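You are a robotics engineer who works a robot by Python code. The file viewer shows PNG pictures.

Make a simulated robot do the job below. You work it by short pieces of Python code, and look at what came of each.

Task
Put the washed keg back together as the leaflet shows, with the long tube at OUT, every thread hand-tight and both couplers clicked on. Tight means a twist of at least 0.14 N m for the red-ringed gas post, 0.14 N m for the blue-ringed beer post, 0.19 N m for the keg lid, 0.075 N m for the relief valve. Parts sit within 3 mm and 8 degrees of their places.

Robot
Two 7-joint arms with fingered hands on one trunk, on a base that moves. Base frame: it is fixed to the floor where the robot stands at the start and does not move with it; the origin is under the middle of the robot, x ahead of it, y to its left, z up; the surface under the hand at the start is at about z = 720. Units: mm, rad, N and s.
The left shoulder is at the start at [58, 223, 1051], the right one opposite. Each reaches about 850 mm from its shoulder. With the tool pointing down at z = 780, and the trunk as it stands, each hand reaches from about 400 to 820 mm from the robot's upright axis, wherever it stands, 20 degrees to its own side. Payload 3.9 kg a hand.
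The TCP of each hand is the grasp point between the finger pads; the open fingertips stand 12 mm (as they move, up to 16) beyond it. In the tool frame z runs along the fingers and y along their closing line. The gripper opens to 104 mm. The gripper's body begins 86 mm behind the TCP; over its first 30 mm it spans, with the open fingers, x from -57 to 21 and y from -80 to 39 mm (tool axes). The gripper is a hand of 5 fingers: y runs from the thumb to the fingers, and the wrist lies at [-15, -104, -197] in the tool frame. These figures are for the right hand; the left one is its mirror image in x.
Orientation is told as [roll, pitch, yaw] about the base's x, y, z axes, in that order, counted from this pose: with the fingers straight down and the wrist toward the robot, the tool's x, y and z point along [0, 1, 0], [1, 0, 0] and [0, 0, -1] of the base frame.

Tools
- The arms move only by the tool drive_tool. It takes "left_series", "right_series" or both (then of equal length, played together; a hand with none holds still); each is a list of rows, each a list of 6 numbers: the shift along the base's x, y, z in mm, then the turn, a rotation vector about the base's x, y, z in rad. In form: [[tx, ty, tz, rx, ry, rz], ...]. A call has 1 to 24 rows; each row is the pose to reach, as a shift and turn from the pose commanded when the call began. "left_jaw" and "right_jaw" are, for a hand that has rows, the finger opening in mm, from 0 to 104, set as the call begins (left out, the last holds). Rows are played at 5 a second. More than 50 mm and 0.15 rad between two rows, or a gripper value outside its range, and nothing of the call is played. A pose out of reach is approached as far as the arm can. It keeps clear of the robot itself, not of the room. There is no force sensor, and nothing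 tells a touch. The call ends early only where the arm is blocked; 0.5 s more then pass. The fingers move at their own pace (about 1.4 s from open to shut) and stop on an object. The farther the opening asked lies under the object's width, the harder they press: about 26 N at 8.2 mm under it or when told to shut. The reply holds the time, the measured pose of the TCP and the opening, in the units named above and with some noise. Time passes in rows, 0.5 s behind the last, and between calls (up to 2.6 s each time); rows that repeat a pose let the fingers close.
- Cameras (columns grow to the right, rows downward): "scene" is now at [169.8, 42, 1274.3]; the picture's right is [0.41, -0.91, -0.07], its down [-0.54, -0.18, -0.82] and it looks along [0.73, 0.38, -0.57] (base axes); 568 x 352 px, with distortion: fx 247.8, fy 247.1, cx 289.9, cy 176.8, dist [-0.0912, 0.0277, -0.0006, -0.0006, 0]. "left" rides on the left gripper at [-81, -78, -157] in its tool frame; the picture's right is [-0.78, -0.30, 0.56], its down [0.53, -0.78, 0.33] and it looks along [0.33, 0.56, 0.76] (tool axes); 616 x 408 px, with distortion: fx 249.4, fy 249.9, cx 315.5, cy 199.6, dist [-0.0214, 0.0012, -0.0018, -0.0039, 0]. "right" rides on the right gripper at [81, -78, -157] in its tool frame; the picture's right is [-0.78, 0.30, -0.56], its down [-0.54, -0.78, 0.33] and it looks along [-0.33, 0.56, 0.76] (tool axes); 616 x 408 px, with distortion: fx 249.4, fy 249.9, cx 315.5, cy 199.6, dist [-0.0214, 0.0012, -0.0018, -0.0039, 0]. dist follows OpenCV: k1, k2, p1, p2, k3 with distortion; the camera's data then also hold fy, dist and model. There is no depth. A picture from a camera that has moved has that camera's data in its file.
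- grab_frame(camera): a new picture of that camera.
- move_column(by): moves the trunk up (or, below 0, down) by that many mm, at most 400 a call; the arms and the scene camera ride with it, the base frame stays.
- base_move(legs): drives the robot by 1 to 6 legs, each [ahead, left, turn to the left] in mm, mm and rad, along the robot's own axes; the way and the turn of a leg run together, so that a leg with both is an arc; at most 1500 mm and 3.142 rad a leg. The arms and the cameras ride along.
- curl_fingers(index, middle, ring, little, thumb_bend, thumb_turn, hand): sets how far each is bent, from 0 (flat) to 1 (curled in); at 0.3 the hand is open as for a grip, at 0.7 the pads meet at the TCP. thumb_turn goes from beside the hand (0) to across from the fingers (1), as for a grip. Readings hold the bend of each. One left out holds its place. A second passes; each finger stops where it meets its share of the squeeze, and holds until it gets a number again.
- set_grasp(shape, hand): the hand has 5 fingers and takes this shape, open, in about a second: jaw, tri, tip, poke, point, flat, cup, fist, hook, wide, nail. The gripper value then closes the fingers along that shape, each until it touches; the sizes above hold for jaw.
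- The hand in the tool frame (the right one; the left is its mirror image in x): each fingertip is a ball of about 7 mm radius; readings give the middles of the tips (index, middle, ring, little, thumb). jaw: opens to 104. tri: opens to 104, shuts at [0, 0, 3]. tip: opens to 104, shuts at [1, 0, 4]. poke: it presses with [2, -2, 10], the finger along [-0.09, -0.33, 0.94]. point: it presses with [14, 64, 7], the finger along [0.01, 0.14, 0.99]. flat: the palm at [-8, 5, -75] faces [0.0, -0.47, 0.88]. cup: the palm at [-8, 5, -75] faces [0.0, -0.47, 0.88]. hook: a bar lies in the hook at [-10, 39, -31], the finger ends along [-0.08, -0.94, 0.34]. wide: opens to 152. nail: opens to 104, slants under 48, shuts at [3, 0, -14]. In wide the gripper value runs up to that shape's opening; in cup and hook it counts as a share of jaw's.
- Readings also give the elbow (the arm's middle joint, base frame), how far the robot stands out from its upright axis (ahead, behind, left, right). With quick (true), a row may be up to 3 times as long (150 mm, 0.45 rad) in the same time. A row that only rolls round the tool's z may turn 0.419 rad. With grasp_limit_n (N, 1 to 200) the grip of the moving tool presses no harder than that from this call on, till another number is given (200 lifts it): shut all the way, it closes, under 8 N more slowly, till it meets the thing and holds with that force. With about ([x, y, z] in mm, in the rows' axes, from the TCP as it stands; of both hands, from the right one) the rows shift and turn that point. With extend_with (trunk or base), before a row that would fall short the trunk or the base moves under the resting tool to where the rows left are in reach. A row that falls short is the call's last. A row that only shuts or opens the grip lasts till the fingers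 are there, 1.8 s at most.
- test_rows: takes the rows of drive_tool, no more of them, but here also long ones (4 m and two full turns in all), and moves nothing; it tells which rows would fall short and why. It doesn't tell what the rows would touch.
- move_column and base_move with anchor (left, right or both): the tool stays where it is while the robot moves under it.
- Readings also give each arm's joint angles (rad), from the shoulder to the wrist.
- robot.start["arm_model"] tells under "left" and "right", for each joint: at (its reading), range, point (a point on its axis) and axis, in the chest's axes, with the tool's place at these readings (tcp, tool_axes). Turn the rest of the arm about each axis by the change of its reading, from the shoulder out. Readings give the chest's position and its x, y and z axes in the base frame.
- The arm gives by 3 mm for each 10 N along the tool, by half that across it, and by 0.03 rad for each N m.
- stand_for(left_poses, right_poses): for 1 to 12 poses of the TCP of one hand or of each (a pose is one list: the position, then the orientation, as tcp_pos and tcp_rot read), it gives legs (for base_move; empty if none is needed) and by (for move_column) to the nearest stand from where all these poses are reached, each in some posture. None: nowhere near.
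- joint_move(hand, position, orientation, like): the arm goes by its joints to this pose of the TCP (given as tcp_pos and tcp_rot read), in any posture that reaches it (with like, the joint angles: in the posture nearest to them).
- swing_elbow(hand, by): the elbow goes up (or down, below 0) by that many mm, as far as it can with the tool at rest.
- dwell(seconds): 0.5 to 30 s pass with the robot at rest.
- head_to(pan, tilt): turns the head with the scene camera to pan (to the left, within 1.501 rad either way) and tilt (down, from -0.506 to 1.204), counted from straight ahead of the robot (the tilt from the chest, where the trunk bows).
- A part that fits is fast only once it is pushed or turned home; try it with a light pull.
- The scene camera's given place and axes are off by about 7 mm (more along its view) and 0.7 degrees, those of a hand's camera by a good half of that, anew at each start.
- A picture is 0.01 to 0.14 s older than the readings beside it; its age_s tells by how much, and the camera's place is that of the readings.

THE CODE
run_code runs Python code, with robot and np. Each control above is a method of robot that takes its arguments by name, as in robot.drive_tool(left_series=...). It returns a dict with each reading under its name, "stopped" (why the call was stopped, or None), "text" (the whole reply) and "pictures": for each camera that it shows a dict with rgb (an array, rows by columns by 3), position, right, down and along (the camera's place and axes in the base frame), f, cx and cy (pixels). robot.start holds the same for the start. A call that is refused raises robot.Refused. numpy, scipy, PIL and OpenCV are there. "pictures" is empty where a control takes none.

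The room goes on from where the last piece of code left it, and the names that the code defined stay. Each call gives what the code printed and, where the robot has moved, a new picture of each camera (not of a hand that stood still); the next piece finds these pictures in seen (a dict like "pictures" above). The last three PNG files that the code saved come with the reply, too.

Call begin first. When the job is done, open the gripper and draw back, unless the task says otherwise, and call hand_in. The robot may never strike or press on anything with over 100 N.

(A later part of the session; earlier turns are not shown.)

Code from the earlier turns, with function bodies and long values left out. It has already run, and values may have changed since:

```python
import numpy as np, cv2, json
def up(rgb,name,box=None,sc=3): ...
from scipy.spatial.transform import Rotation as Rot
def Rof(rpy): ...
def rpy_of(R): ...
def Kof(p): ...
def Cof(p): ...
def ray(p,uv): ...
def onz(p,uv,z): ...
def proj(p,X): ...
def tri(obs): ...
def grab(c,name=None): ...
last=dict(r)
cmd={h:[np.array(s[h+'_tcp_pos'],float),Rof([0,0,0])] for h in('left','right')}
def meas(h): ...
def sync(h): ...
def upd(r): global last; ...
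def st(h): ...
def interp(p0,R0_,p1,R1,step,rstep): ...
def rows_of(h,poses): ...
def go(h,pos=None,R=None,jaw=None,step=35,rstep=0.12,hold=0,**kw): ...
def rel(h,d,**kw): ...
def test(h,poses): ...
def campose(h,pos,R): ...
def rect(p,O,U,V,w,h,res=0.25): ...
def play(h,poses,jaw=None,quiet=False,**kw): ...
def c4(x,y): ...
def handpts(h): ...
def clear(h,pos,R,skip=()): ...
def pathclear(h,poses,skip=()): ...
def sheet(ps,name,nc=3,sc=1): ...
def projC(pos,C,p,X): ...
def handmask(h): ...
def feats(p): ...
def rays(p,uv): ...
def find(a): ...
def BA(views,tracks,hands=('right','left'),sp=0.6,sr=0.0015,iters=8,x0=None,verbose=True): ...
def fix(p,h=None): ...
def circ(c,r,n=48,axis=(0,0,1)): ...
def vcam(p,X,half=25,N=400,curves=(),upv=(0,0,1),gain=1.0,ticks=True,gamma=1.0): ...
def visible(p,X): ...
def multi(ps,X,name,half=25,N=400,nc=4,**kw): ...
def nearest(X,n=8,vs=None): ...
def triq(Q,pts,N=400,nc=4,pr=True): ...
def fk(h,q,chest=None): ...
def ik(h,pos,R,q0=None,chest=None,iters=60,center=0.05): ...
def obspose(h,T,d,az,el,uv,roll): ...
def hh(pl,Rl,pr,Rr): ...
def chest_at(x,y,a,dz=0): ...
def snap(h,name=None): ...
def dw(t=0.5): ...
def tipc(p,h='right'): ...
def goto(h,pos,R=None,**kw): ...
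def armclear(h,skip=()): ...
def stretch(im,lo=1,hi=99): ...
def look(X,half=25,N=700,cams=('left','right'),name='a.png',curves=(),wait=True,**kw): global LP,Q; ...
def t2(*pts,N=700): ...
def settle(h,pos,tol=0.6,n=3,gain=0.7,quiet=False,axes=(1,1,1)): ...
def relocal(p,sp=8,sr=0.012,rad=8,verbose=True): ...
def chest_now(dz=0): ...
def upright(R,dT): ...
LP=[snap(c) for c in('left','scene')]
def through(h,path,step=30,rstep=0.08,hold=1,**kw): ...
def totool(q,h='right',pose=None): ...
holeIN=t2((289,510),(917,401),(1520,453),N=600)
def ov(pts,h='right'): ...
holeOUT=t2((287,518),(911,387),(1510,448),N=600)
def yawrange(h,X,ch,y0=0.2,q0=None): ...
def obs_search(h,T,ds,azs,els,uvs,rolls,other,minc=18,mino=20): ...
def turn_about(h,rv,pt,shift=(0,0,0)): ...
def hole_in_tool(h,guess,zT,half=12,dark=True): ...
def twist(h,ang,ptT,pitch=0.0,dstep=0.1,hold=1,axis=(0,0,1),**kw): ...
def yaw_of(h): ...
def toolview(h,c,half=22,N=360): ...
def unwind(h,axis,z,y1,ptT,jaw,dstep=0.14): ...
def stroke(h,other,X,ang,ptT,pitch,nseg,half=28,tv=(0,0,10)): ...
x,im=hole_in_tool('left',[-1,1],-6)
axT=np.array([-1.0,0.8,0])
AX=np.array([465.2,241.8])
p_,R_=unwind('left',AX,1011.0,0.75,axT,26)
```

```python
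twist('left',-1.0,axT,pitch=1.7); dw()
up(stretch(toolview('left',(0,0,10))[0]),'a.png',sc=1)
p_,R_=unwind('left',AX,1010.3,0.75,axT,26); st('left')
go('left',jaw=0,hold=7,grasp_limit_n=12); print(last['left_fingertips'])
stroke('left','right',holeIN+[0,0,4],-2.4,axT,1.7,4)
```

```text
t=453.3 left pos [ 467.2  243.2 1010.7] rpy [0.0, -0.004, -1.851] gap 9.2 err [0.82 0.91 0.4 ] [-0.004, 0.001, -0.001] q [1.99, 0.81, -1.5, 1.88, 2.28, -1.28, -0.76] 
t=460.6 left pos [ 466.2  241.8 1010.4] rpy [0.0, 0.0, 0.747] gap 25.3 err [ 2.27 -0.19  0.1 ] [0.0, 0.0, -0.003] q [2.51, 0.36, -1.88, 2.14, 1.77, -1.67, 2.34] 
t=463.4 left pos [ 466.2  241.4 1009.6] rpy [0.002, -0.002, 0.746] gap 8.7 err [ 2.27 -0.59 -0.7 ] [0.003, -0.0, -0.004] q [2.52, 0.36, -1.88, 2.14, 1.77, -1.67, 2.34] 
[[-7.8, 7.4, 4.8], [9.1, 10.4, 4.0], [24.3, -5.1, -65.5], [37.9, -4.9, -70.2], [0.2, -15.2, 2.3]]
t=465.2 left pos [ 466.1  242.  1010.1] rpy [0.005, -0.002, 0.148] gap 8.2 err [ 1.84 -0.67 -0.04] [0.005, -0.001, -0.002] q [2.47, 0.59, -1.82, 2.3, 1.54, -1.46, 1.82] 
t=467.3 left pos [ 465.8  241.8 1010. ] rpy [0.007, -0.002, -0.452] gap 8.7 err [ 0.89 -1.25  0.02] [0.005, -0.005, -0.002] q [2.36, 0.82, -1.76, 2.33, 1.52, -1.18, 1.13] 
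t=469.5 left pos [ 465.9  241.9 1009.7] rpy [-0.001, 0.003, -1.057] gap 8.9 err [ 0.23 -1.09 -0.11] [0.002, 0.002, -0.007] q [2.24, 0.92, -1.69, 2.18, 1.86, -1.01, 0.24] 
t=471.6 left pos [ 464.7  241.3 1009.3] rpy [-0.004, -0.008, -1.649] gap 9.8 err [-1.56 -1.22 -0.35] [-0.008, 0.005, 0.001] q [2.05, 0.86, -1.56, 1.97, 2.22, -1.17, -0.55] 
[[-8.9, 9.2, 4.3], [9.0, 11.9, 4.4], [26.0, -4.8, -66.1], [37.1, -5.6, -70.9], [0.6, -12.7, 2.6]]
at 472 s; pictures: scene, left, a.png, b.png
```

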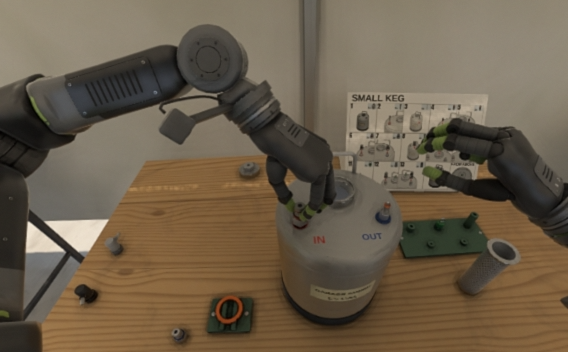

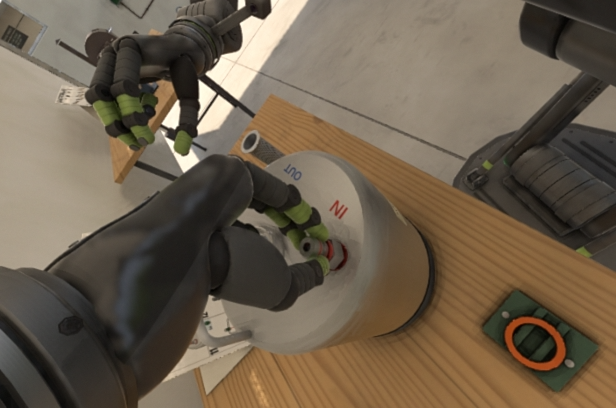

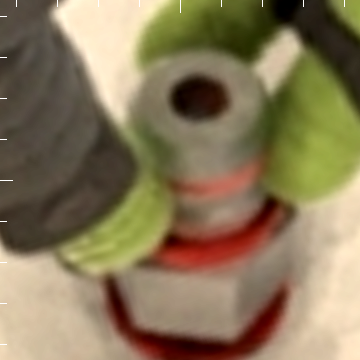

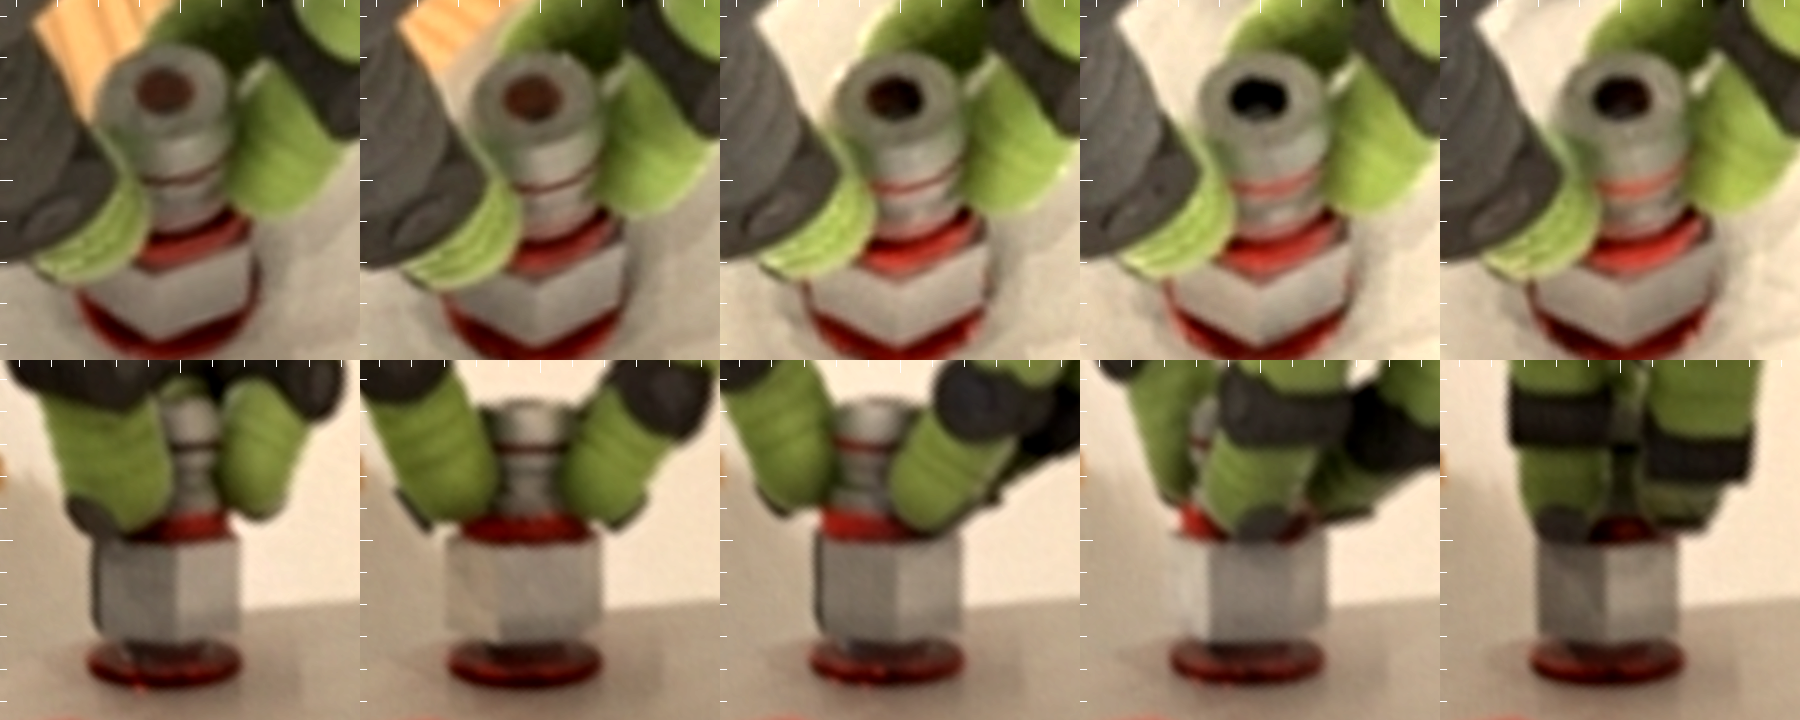

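```python
def strokes(h,other,AX,z,ptT,n,X,y1=0.75,ang=-2.5,pitch=1.6,F=12,jaw=26,half=28,tv=(0,0,10),tvh=22,nseg=2):
    a=[];b=[]
    for k in range(n):
        unwind(h,AX,z,y1,ptT,jaw)
        go(h,jaw=0,hold=7,grasp_limit_n=F,quiet=True); print('grip',last[h+'_finger_gap'],meas(h)[0]-cmd[h][0])
        for i in range(nseg+1):
            if i: ok=twist(h,ang/nseg,ptT,pitch=pitch); dw()
            a.append(stretch(toolview(h,tv,tvh,300)[0]));b.append(stretch(vcam(snap(other),X,half,300)[0]))
        z+=pitch*ang/(2*np.pi)
    sheet(a+b,'b.png',len(a)); return z
AX=np.array([464.8,241.6])
z=strokes('left','right',AX,1009.6,axT,2,holeIN+[0,0,4]);print(z)
```

```text
grip 10.3 [ 0.57 -0.59  0.8 ]
t=484.5 left pos [ 464.9  243.1 1009.6] rpy [0.003, -0.002, -0.509] gap 11.6 err [0.32 0.24 0.32] [0.002, -0.003, -0.009] q [2.38, 0.84, -1.79, 2.32, 1.53, -1.13, 1.06] 
t=488.0 left pos [ 467.   242.7 1009.3] rpy [0.0, -0.001, -1.752] gap 11.7 err [1.07 0.49 0.34] [-0.001, 0.0, -0.002] q [2.0, 0.84, -1.54, 1.93, 2.24, -1.22, -0.67] 
grip 8.1 [1.27 0.51 0.74]
t=500.9 left pos [ 465.2  243.  1008.9] rpy [0.002, 0.002, -0.502] gap 9.4 err [0.62 0.14 0.25] [0.003, 0.001, -0.002] q [2.4, 0.84, -1.8, 2.32, 1.56, -1.12, 1.06] 
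t=504.6 left pos [ 465.5  243.4 1009.3] rpy [0.006, -0.002, -1.752] gap 8.3 err [-0.43  1.19  0.97] [-0.003, -0.006, -0.002] q [2.02, 0.84, -1.55, 1.93, 2.25, -1.21, -0.67] 
1008.3267604552649
at 505 s; pictures: scene, left, b.png
```

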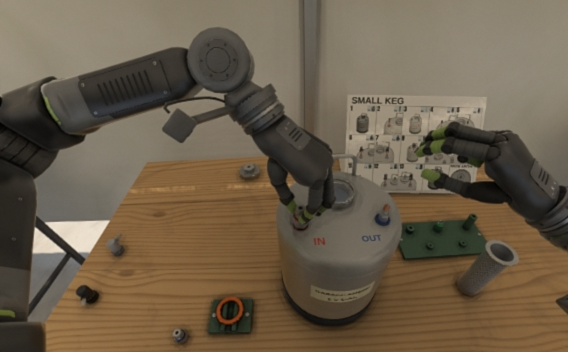

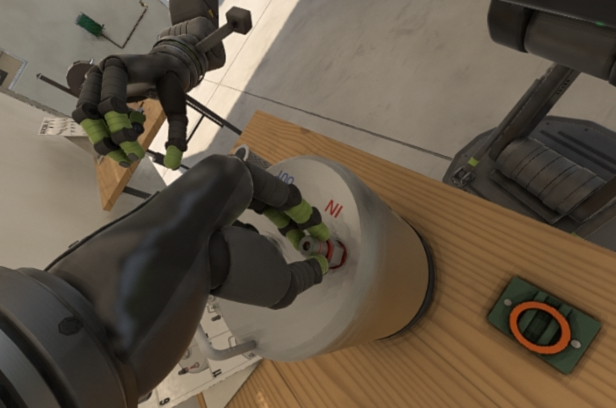

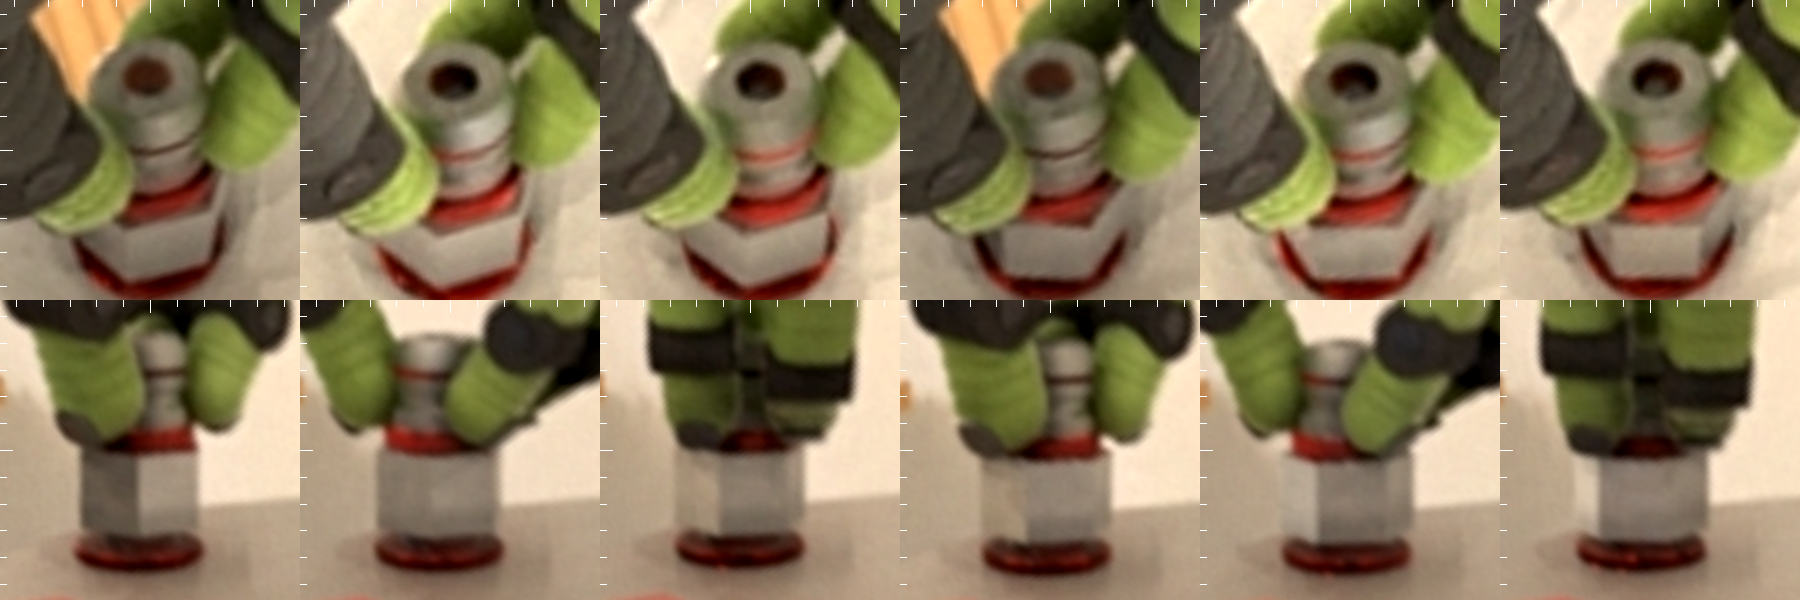

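```python
z=strokes('left','right',AX,z+0.3,axT,2,holeIN+[0,0,4]);print(z)
```

```text
grip 9.9 [ 0.77  0.81 -0.63]
t=518.0 left pos [ 466.   243.8 1007.9] rpy [0.002, 0.001, -0.505] gap 10.9 err [ 1.42  0.94 -0.41] [0.002, -0.0, -0.005] q [2.42, 0.83, -1.82, 2.32, 1.55, -1.11, 1.06] 
t=521.7 left pos [ 467.3  241.8 1007.8] rpy [0.001, 0.0, -1.753] gap 10.3 err [ 1.37 -0.41 -0.19] [-0.0, -0.001, -0.003] q [2.02, 0.84, -1.57, 1.93, 2.25, -1.2, -0.68] 
grip 10.4 [ 0.77 -0.59 -0.39]
t=534.7 left pos [ 463.6  243.9 1008.8] rpy [0.0, -0.003, -0.506] gap 8.6 err [-0.98  1.04  1.13] [-0.001, -0.003, -0.006] q [2.38, 0.84, -1.82, 2.33, 1.52, -1.1, 1.07] 
t=538.4 left pos [ 466.1  243.8 1008.4] rpy [0.0, -0.002, -1.753] gap 8.6 err [0.17 1.59 1.05] [-0.002, 0.0, -0.003] q [2.03, 0.84, -1.58, 1.93, 2.26, -1.19, -0.69] 
1007.3535209105297
at 539 s; pictures: scene, b.png
```

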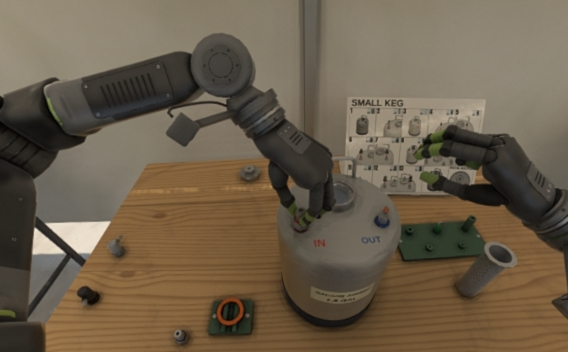

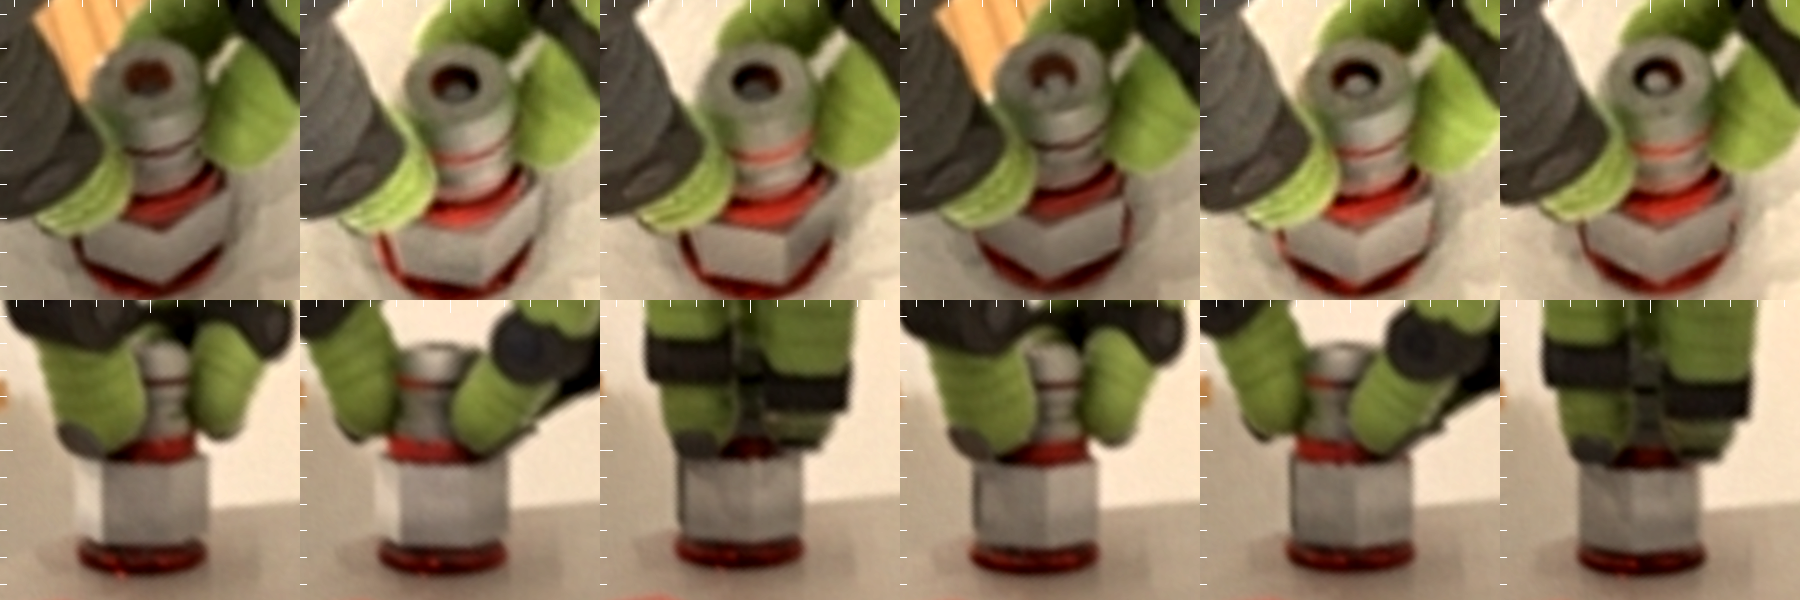

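```python
z=strokes('left','right',AX,z+0.3,axT,1,holeIN+[0,0,4],ang=-2.6,nseg=5);print(z)
```

```text
grip 8.4 [ 0.97 -0.19  0.45]
t=550.3 left pos [ 464.8  241.6 1007.7] rpy [0.004, -0.001, 0.228] gap 9.3 err [ 1.01 -0.79  0.18] [0.004, -0.0, -0.002] q [2.51, 0.54, -1.89, 2.29, 1.56, -1.44, 1.92] 
t=552.5 left pos [ 464.9  241.1 1007. ] rpy [0.007, -0.001, -0.291] gap 9.7 err [ 0.58 -1.69 -0.39] [0.006, -0.003, -0.001] q [2.45, 0.75, -1.87, 2.34, 1.48, -1.19, 1.35] 
t=554.5 left pos [ 465.2  241.1 1007. ] rpy [0.006, 0.001, -0.811] gap 9.4 err [ 0.23 -1.77 -0.26] [0.005, -0.004, -0.001] q [2.32, 0.9, -1.79, 2.26, 1.67, -1.0, 0.62] 
t=556.7 left pos [ 465.4  242.5 1007.1] rpy [0.003, -0.005, -1.329] gap 9.5 err [-0.18 -0.12 -0.02] [-0.004, -0.004, 0.001] q [2.14, 0.92, -1.67, 2.1, 2.03, -1.01, -0.17] 
t=559.0 left pos [ 465.8  242.4 1007.2] rpy [-0.002, -0.002, -1.852] gap 8.8 err [-0.18  0.31  0.21] [-0.001, 0.002, -0.002] q [2.01, 0.82, -1.57, 1.89, 2.3, -1.24, -0.79] 
1006.9914363472674
at 559 s; pictures: scene, left, b.png
```

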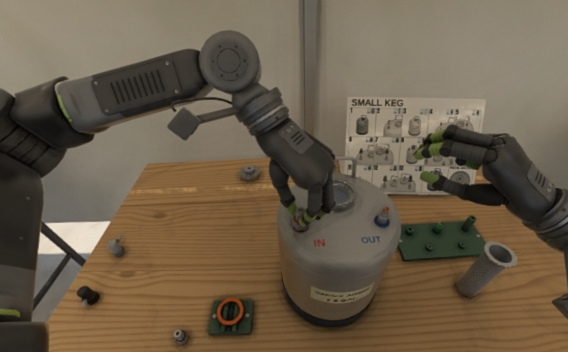

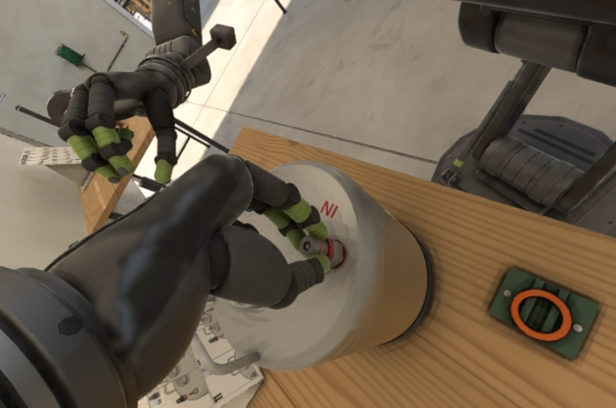

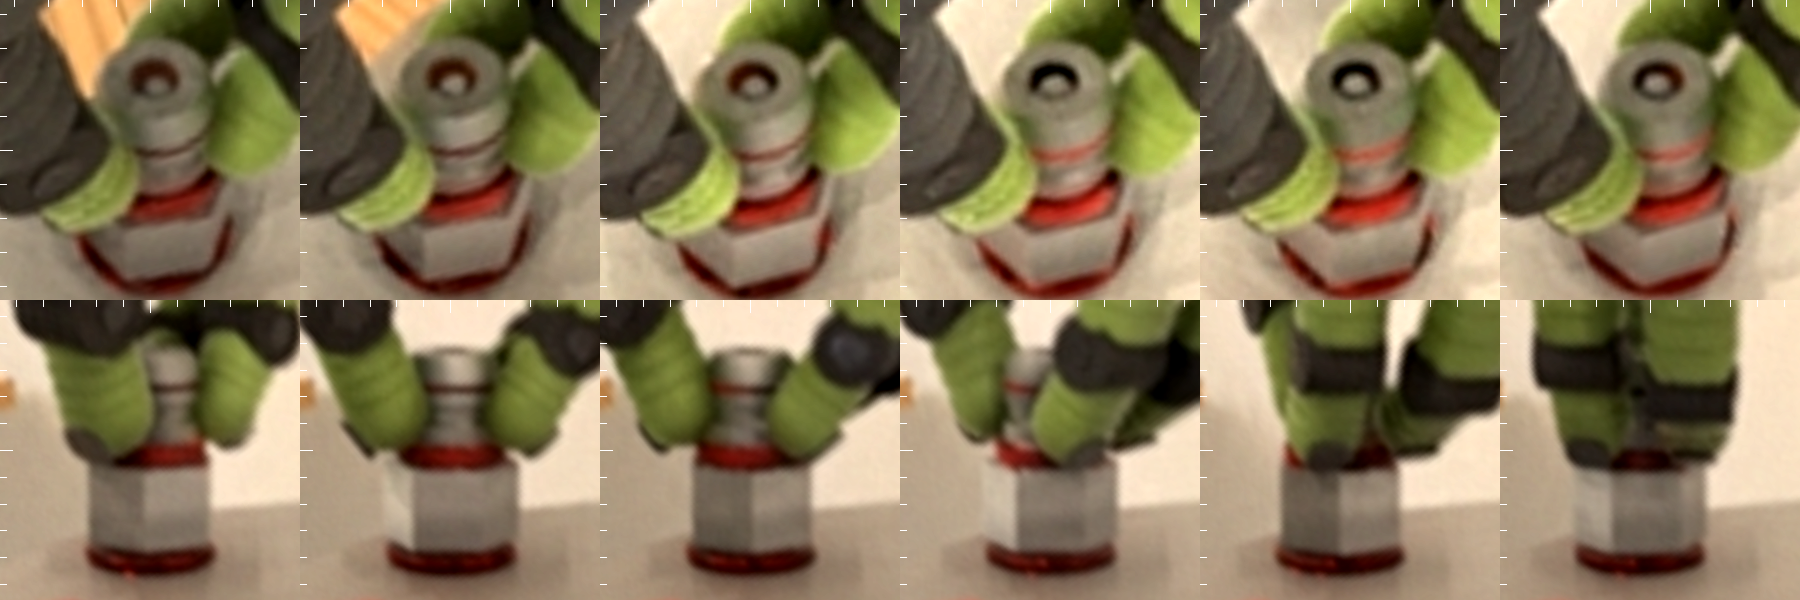

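```python
z=strokes('left','right',AX,z+0.2,axT,1,holeIN+[0,0,4],ang=-2.6,nseg=5);print(z)
```

```text
grip 7.2 [ 1.37 -0.49  0.41]
t=569.9 left pos [ 465.3  241.1 1007.1] rpy [0.001, -0.001, 0.227] gap 7.5 err [ 1.51 -1.29  0.04] [0.001, -0.001, -0.003] q [2.53, 0.53, -1.91, 2.29, 1.57, -1.42, 1.92] 
t=572.1 left pos [ 465.6  241.  1007.3] rpy [0.002, 0.004, -0.292] gap 8.7 err [ 1.28 -1.79  0.37] [0.003, 0.003, -0.002] q [2.46, 0.75, -1.88, 2.34, 1.5, -1.18, 1.35] 
t=574.3 left pos [ 465.2  240.9 1007.1] rpy [-0.001, -0.003, -0.811] gap 8.8 err [ 0.23 -1.97  0.31] [-0.003, -0.001, -0.001] q [2.33, 0.9, -1.82, 2.27, 1.67, -0.97, 0.62] 
t=576.3 left pos [ 465.4  241.5 1007. ] rpy [0.004, -0.006, -1.336] gap 8.8 err [-0.18 -1.12  0.34] [-0.005, -0.005, -0.006] q [2.18, 0.92, -1.7, 2.1, 2.05, -1.0, -0.18] 
t=578.6 left pos [ 464.9  241.8 1007. ] rpy [-0.002, 0.0, -1.854] gap 9.3 err [-1.08 -0.29  0.47] [0.001, 0.002, -0.004] q [2.05, 0.81, -1.6, 1.89, 2.32, -1.24, -0.8] 
1006.5293517840051
at 579 s; pictures: scene, b.png
```

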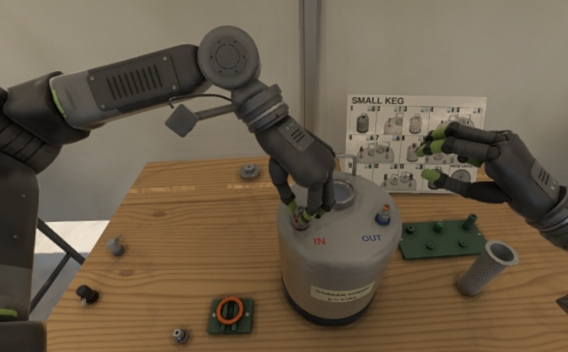

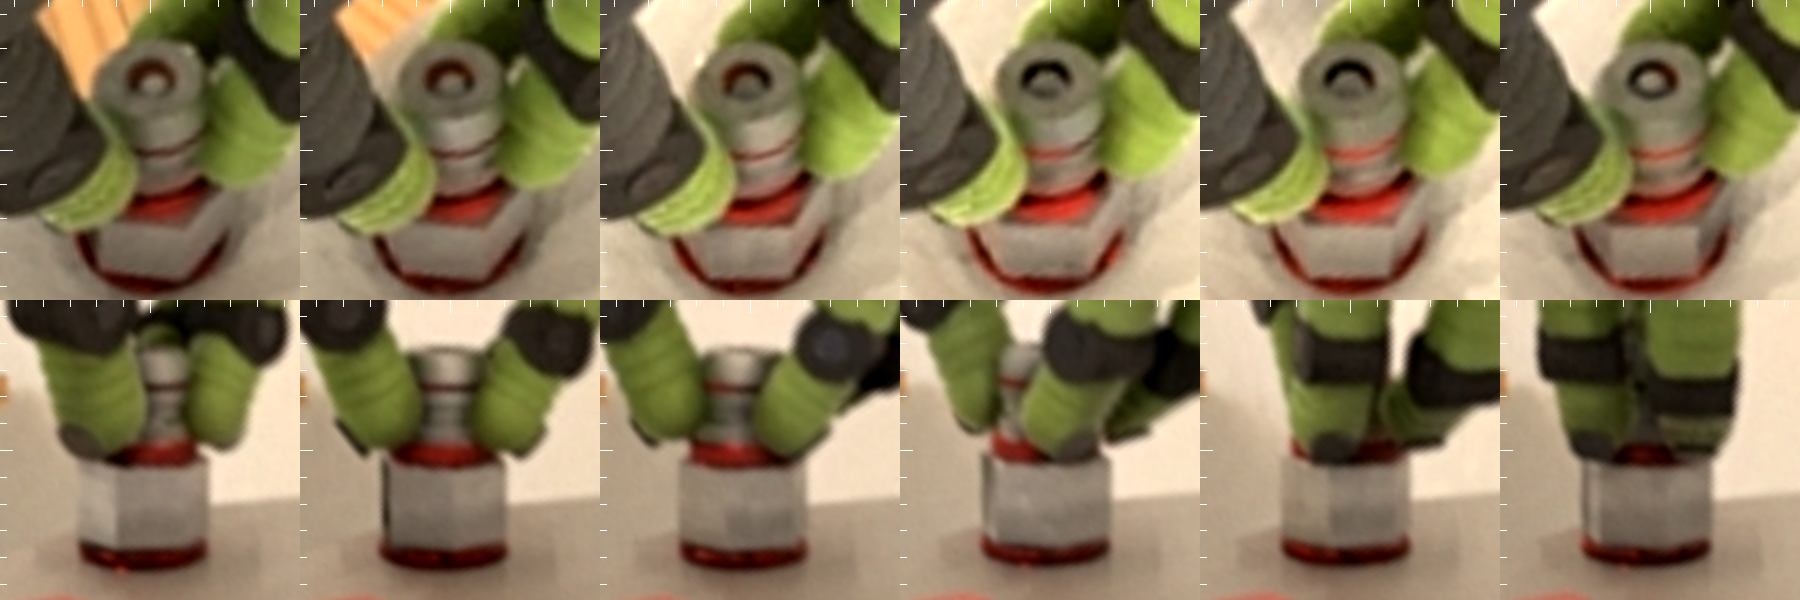

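```python
z=strokes('left','right',AX,z+0.2,axT,1,holeIN+[0,0,4],ang=-2.6,nseg=5,pitch=1.0);print(z)
```

```text
grip 8.6 [ 0.67 -1.19 -0.23]
t=589.6 left pos [ 464.2  243.2 1005.8] rpy [0.004, 0.002, 0.232] gap 6.8 err [ 0.41  0.81 -0.85] [0.003, 0.003, 0.002] q [2.56, 0.52, -1.93, 2.29, 1.58, -1.4, 1.92] 
t=591.8 left pos [ 465.1  243.  1006.8] rpy [0.001, 0.001, -0.29] gap 6.6 err [0.78 0.21 0.24] [0.001, 0.001, -0.0] q [2.48, 0.75, -1.9, 2.34, 1.49, -1.16, 1.36] 
t=594.0 left pos [ 465.3  242.7 1006.6] rpy [0.002, -0.001, -0.815] gap 7.6 err [ 0.33 -0.17  0.12] [0.001, -0.002, -0.005] q [2.36, 0.9, -1.84, 2.26, 1.68, -0.96, 0.61] 
t=596.3 left pos [ 468.5  243.  1007.2] rpy [0.001, -0.003, -1.329] gap 5.8 err [2.92 0.38 0.8 ] [-0.003, -0.002, 0.001] q [2.17, 0.92, -1.71, 2.09, 2.04, -0.99, -0.18] 
t=598.5 left pos [ 468.7  242.6 1006.6] rpy [0.008, -0.003, -1.849] gap 3.9 err [2.72 0.51 0.28] [-0.005, -0.007, 0.001] q [2.0, 0.82, -1.58, 1.89, 2.28, -1.23, -0.8] 
1006.3155489319663
at 599 s; pictures: scene, left, b.png
```

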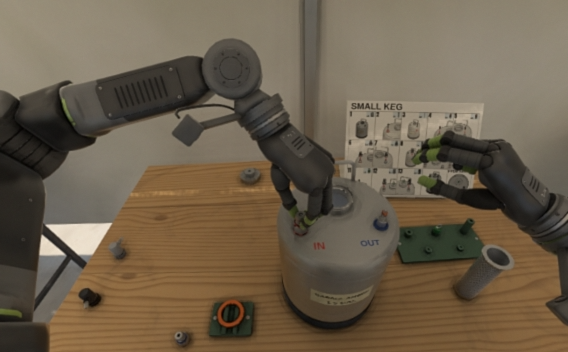

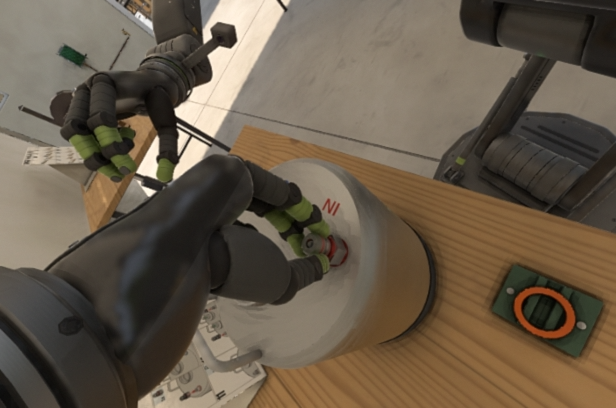

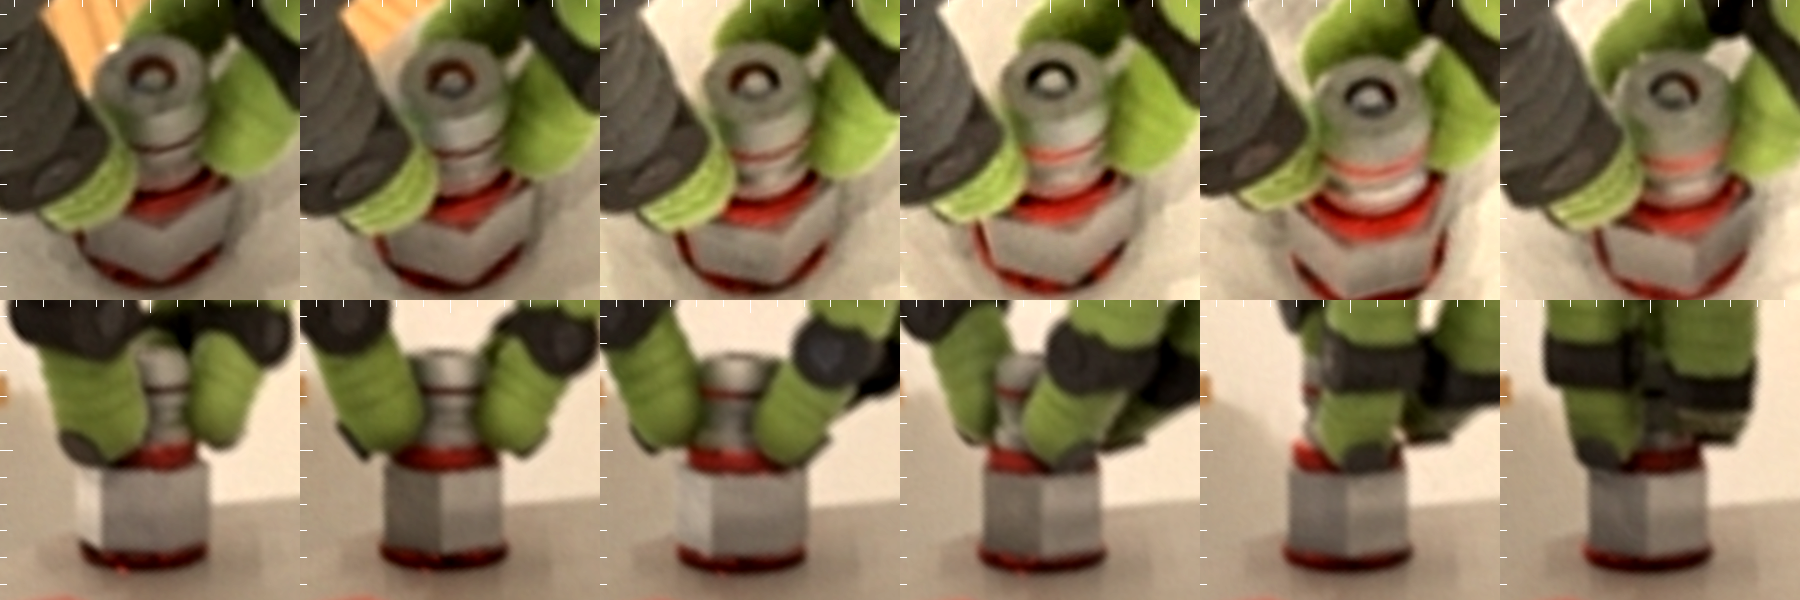

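```python
def yawerr(h,n=3):
    e=[]
    for i in range(n):
        if i: dw(0.5)
        e.append(Rot.from_matrix(meas(h)[1]@cmd[h][1].T).as_rotvec()[2])
    return np.mean(e)
def torque_run(h,other,X,ptT,n=6,d=-0.07,half=28,tv=(0,0,10),tvh=22,pics=True):
    es=[];a=[];b=[]
    for i in range(n+1):
        if i: twist(h,d,ptT,dstep=0.04,hold=2,quiet=True); es.append(yawerr(h))
        if pics: a.append(stretch(toolview(h,tv,tvh,260)[0]));b.append(stretch(vcam(snap(other),X,half,260)[0]))
    if pics: sheet(a+b,'b.png',len(a))
    print('yaw err mrad',np.array(es)*1000,'gap',last[h+'_finger_gap']); return np.array(es)
z=1007.0
unwind('left',AX,z,0.45,axT,26); twist('left',-0.1,axT,quiet=True)
e0=torque_run('left','right',holeIN,axT,pics=False)
unwind('left',AX,z,0.45,axT,26); twist('left',-0.1,axT,quiet=True)
go('left',jaw=0,hold=7,grasp_limit_n=200); print(last['left_fingertips'])
e1=torque_run('left','right',holeIN+[0,0,4],axT); print('torque',(e1-e0)/0.03,last['left_fingertips'])
```

```text
yaw err mrad [ 1.33 -4.    0.34  3.33  3.   -3.  ] gap 24.9
t=622.6 left pos [ 462.   246.8 1006.9] rpy [0.001, 0.002, 0.351] gap 0.0 err [-1.71  4.53 -0.1 ] [0.0, 0.002, 0.001] q [2.49, 0.5, -1.91, 2.28, 1.58, -1.48, 2.04] 
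[[-16.8, 10.0, 4.1], [8.0, -0.2, 1.2], [25.1, -4.3, -65.9], [37.6, -6.2, -70.5], [1.8, -4.1, 2.3]]
yaw err mrad [ 1.99  6.    6.67 13.    9.67  6.66] gap 0.0
torque [0.02 0.33 0.21 0.32 0.22 0.32] [[-12.9, 14.1, 6.0], [9.1, -3.1, 0.6], [25.1, -4.3, -65.9], [37.6, -6.2, -70.5], [1.4, -6.8, 2.2]]
at 635 s; pictures: scene, left, b.png
```

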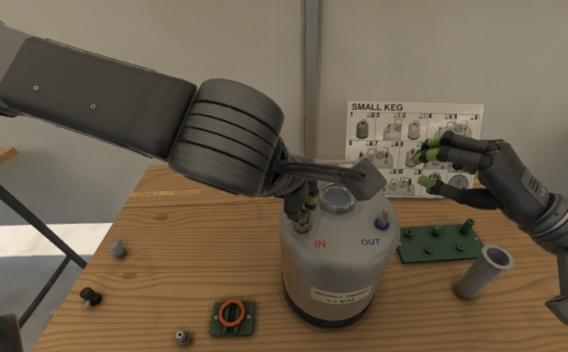

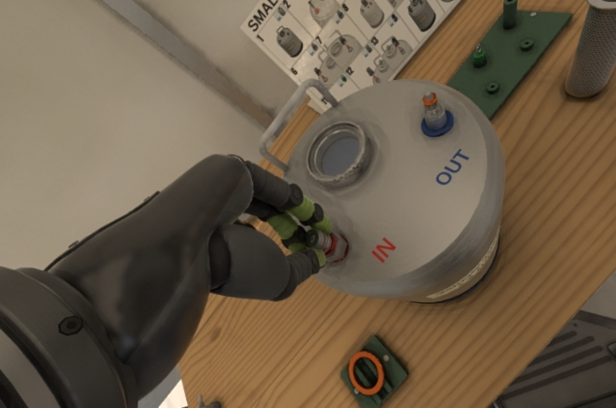

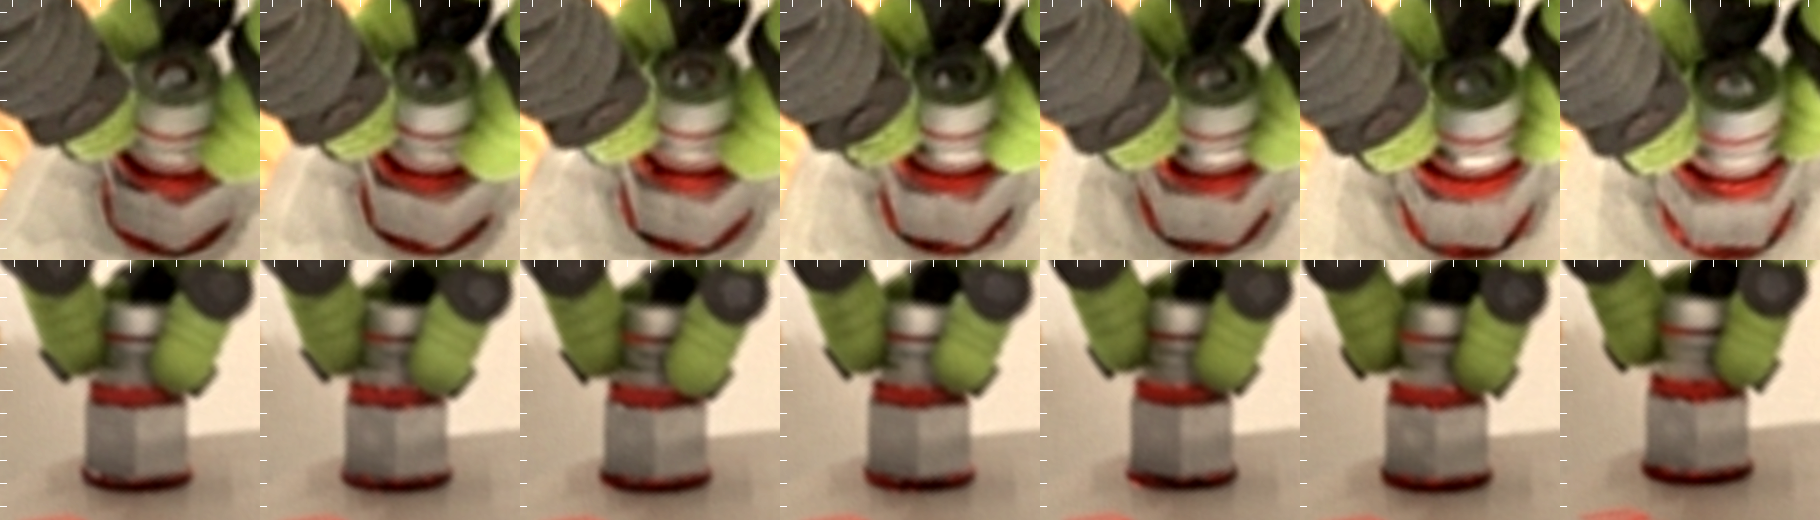

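```python
go('left',jaw=34,hold=5); 
rel('left',[0,0,25],step=8,hold=1)
look(holeIN+[0,0,4],half=28,N=600,cams=('right','left','scene'),curves=[circ(holeIN-[0,0,15],12,24)],name='a.png')
p=LP[1]; im,q=vcam(p,[505,186,980],130,900,curves=[holeOUT[None],circ(holeOUT-[0,0,14.5],12,24),circ(holeIN-[0,0,15],12,24)]); up(im,'b.png',sc=1)
print(last['trunk travel left (down, up)'],last['chest position'])
```

```text
t=637.4 left pos [ 464.5  243.1 1007.2] rpy [-0.002, 0.0, -0.071] gap 35.6 err [0.43 0.45 0.2 ] [-0.002, 0.0, -0.001] q [2.44, 0.67, -1.88, 2.34, 1.46, -1.29, 1.62] 
t=638.8 left pos [ 465.4  242.6 1033.5] rpy [-0.002, 0.0, -0.071] gap 35.6 err [ 1.33 -0.05  1.5 ] [-0.002, 0.0, -0.001] q [2.48, 0.68, -1.84, 2.3, 1.54, -1.32, 1.56] 
[-210.0, 182.0] [86.6, 150.7, 1092.1]
at 639 s; pictures: scene, left, a.png, b.png
```

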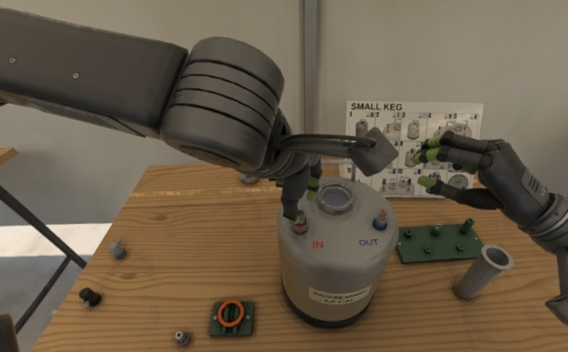

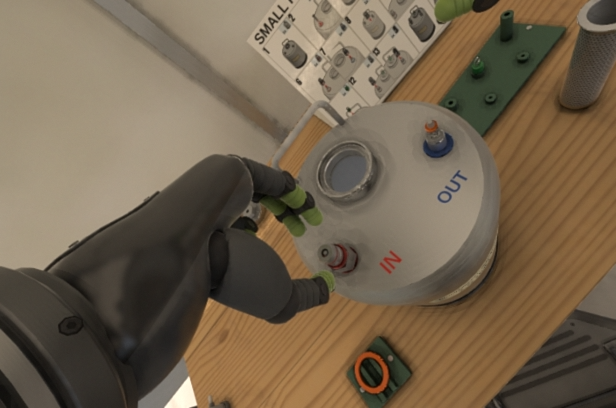

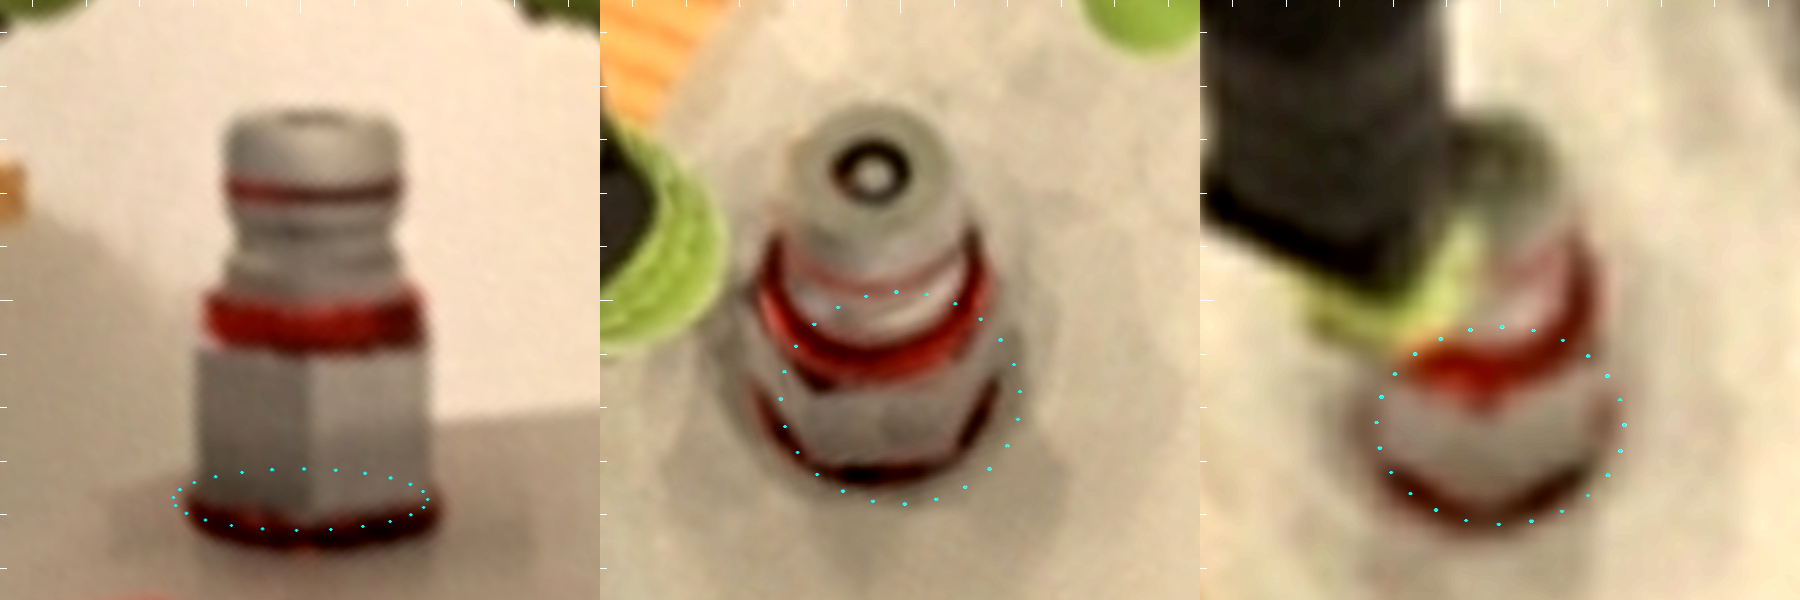

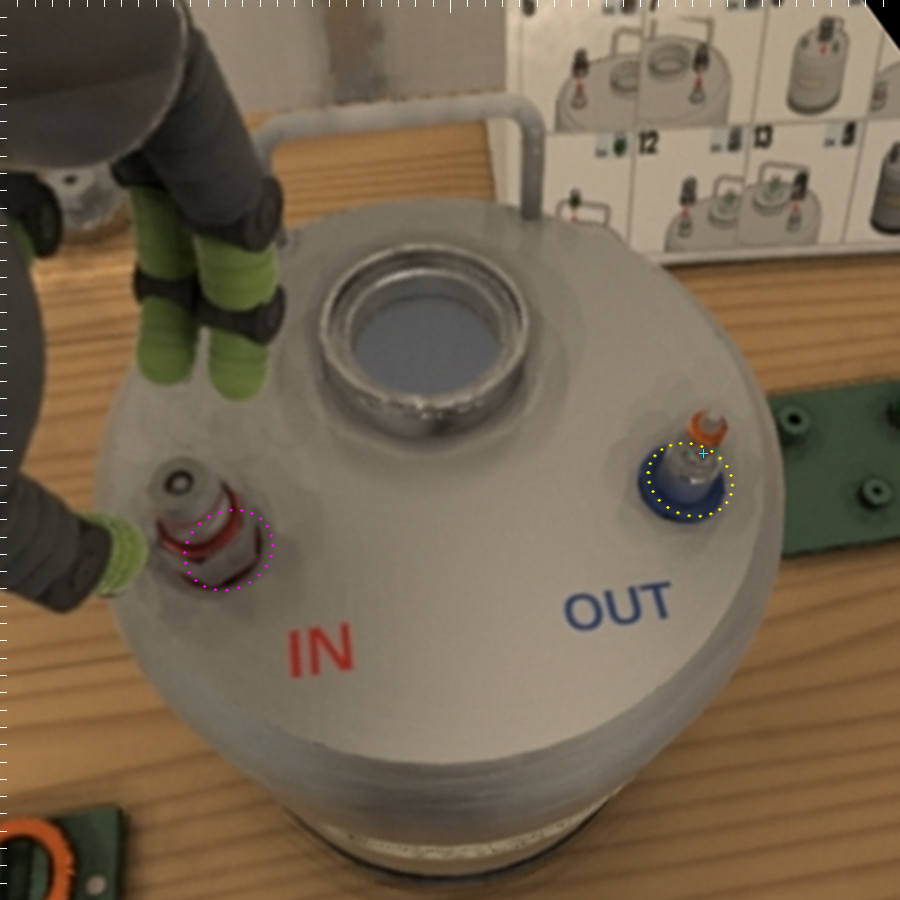

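```python
postIN=t2((313,121),(872,173),(1490,160),N=600)
AX=postIN[:2].copy(); hexT=np.array([-0.3,1.0,0])
R_=Rof([0,0,-0.12]); go('left',np.r_[AX,1020]-R_@hexT,R_,jaw=38,hold=1)
go('left',np.r_[AX,991]-R_@hexT,R_,step=6,hold=2); settle('left',np.r_[AX,990.8]-R_@hexT,n=2)
twist('left',-0.1,hexT,hold=2)
look(postIN-[0,0,22],half=32,N=600,cams=('right','left'),name='a.png')
```

```text
[ 467.44  243.78 1011.9 ] [0.51 1.56 1.3 ]
t=639.9 left pos [ 468.   244.9 1020. ] rpy [0.001, 0.004, -0.12] gap 38.2 err [1.52 0.7  0.  ] [0.001, 0.004, -0.0] q [2.46, 0.7, -1.87, 2.31, 1.5, -1.27, 1.52] 
t=641.4 left pos [467.9 245.2 991.9] rpy [0.001, 0.002, -0.12] gap 38.2 err [1.42 1.   0.9 ] [0.001, 0.002, -0.0] q [2.4, 0.69, -1.91, 2.36, 1.39, -1.26, 1.59] 
settled left [466.9 243.5 992.1] res [ 0.42 -0.7   1.3 ] [0.001, 0.004, -0.12]
t=643.1 left pos [466.3 245.2 989.4] rpy [-0.002, 0.004, -0.222] gap 38.2 err [ 1.62  2.37 -0.55] [-0.001, 0.004, -0.002] q [2.38, 0.73, -1.9, 2.37, 1.39, -1.21, 1.48]
at 644 s; pictures: scene, left, a.png
```

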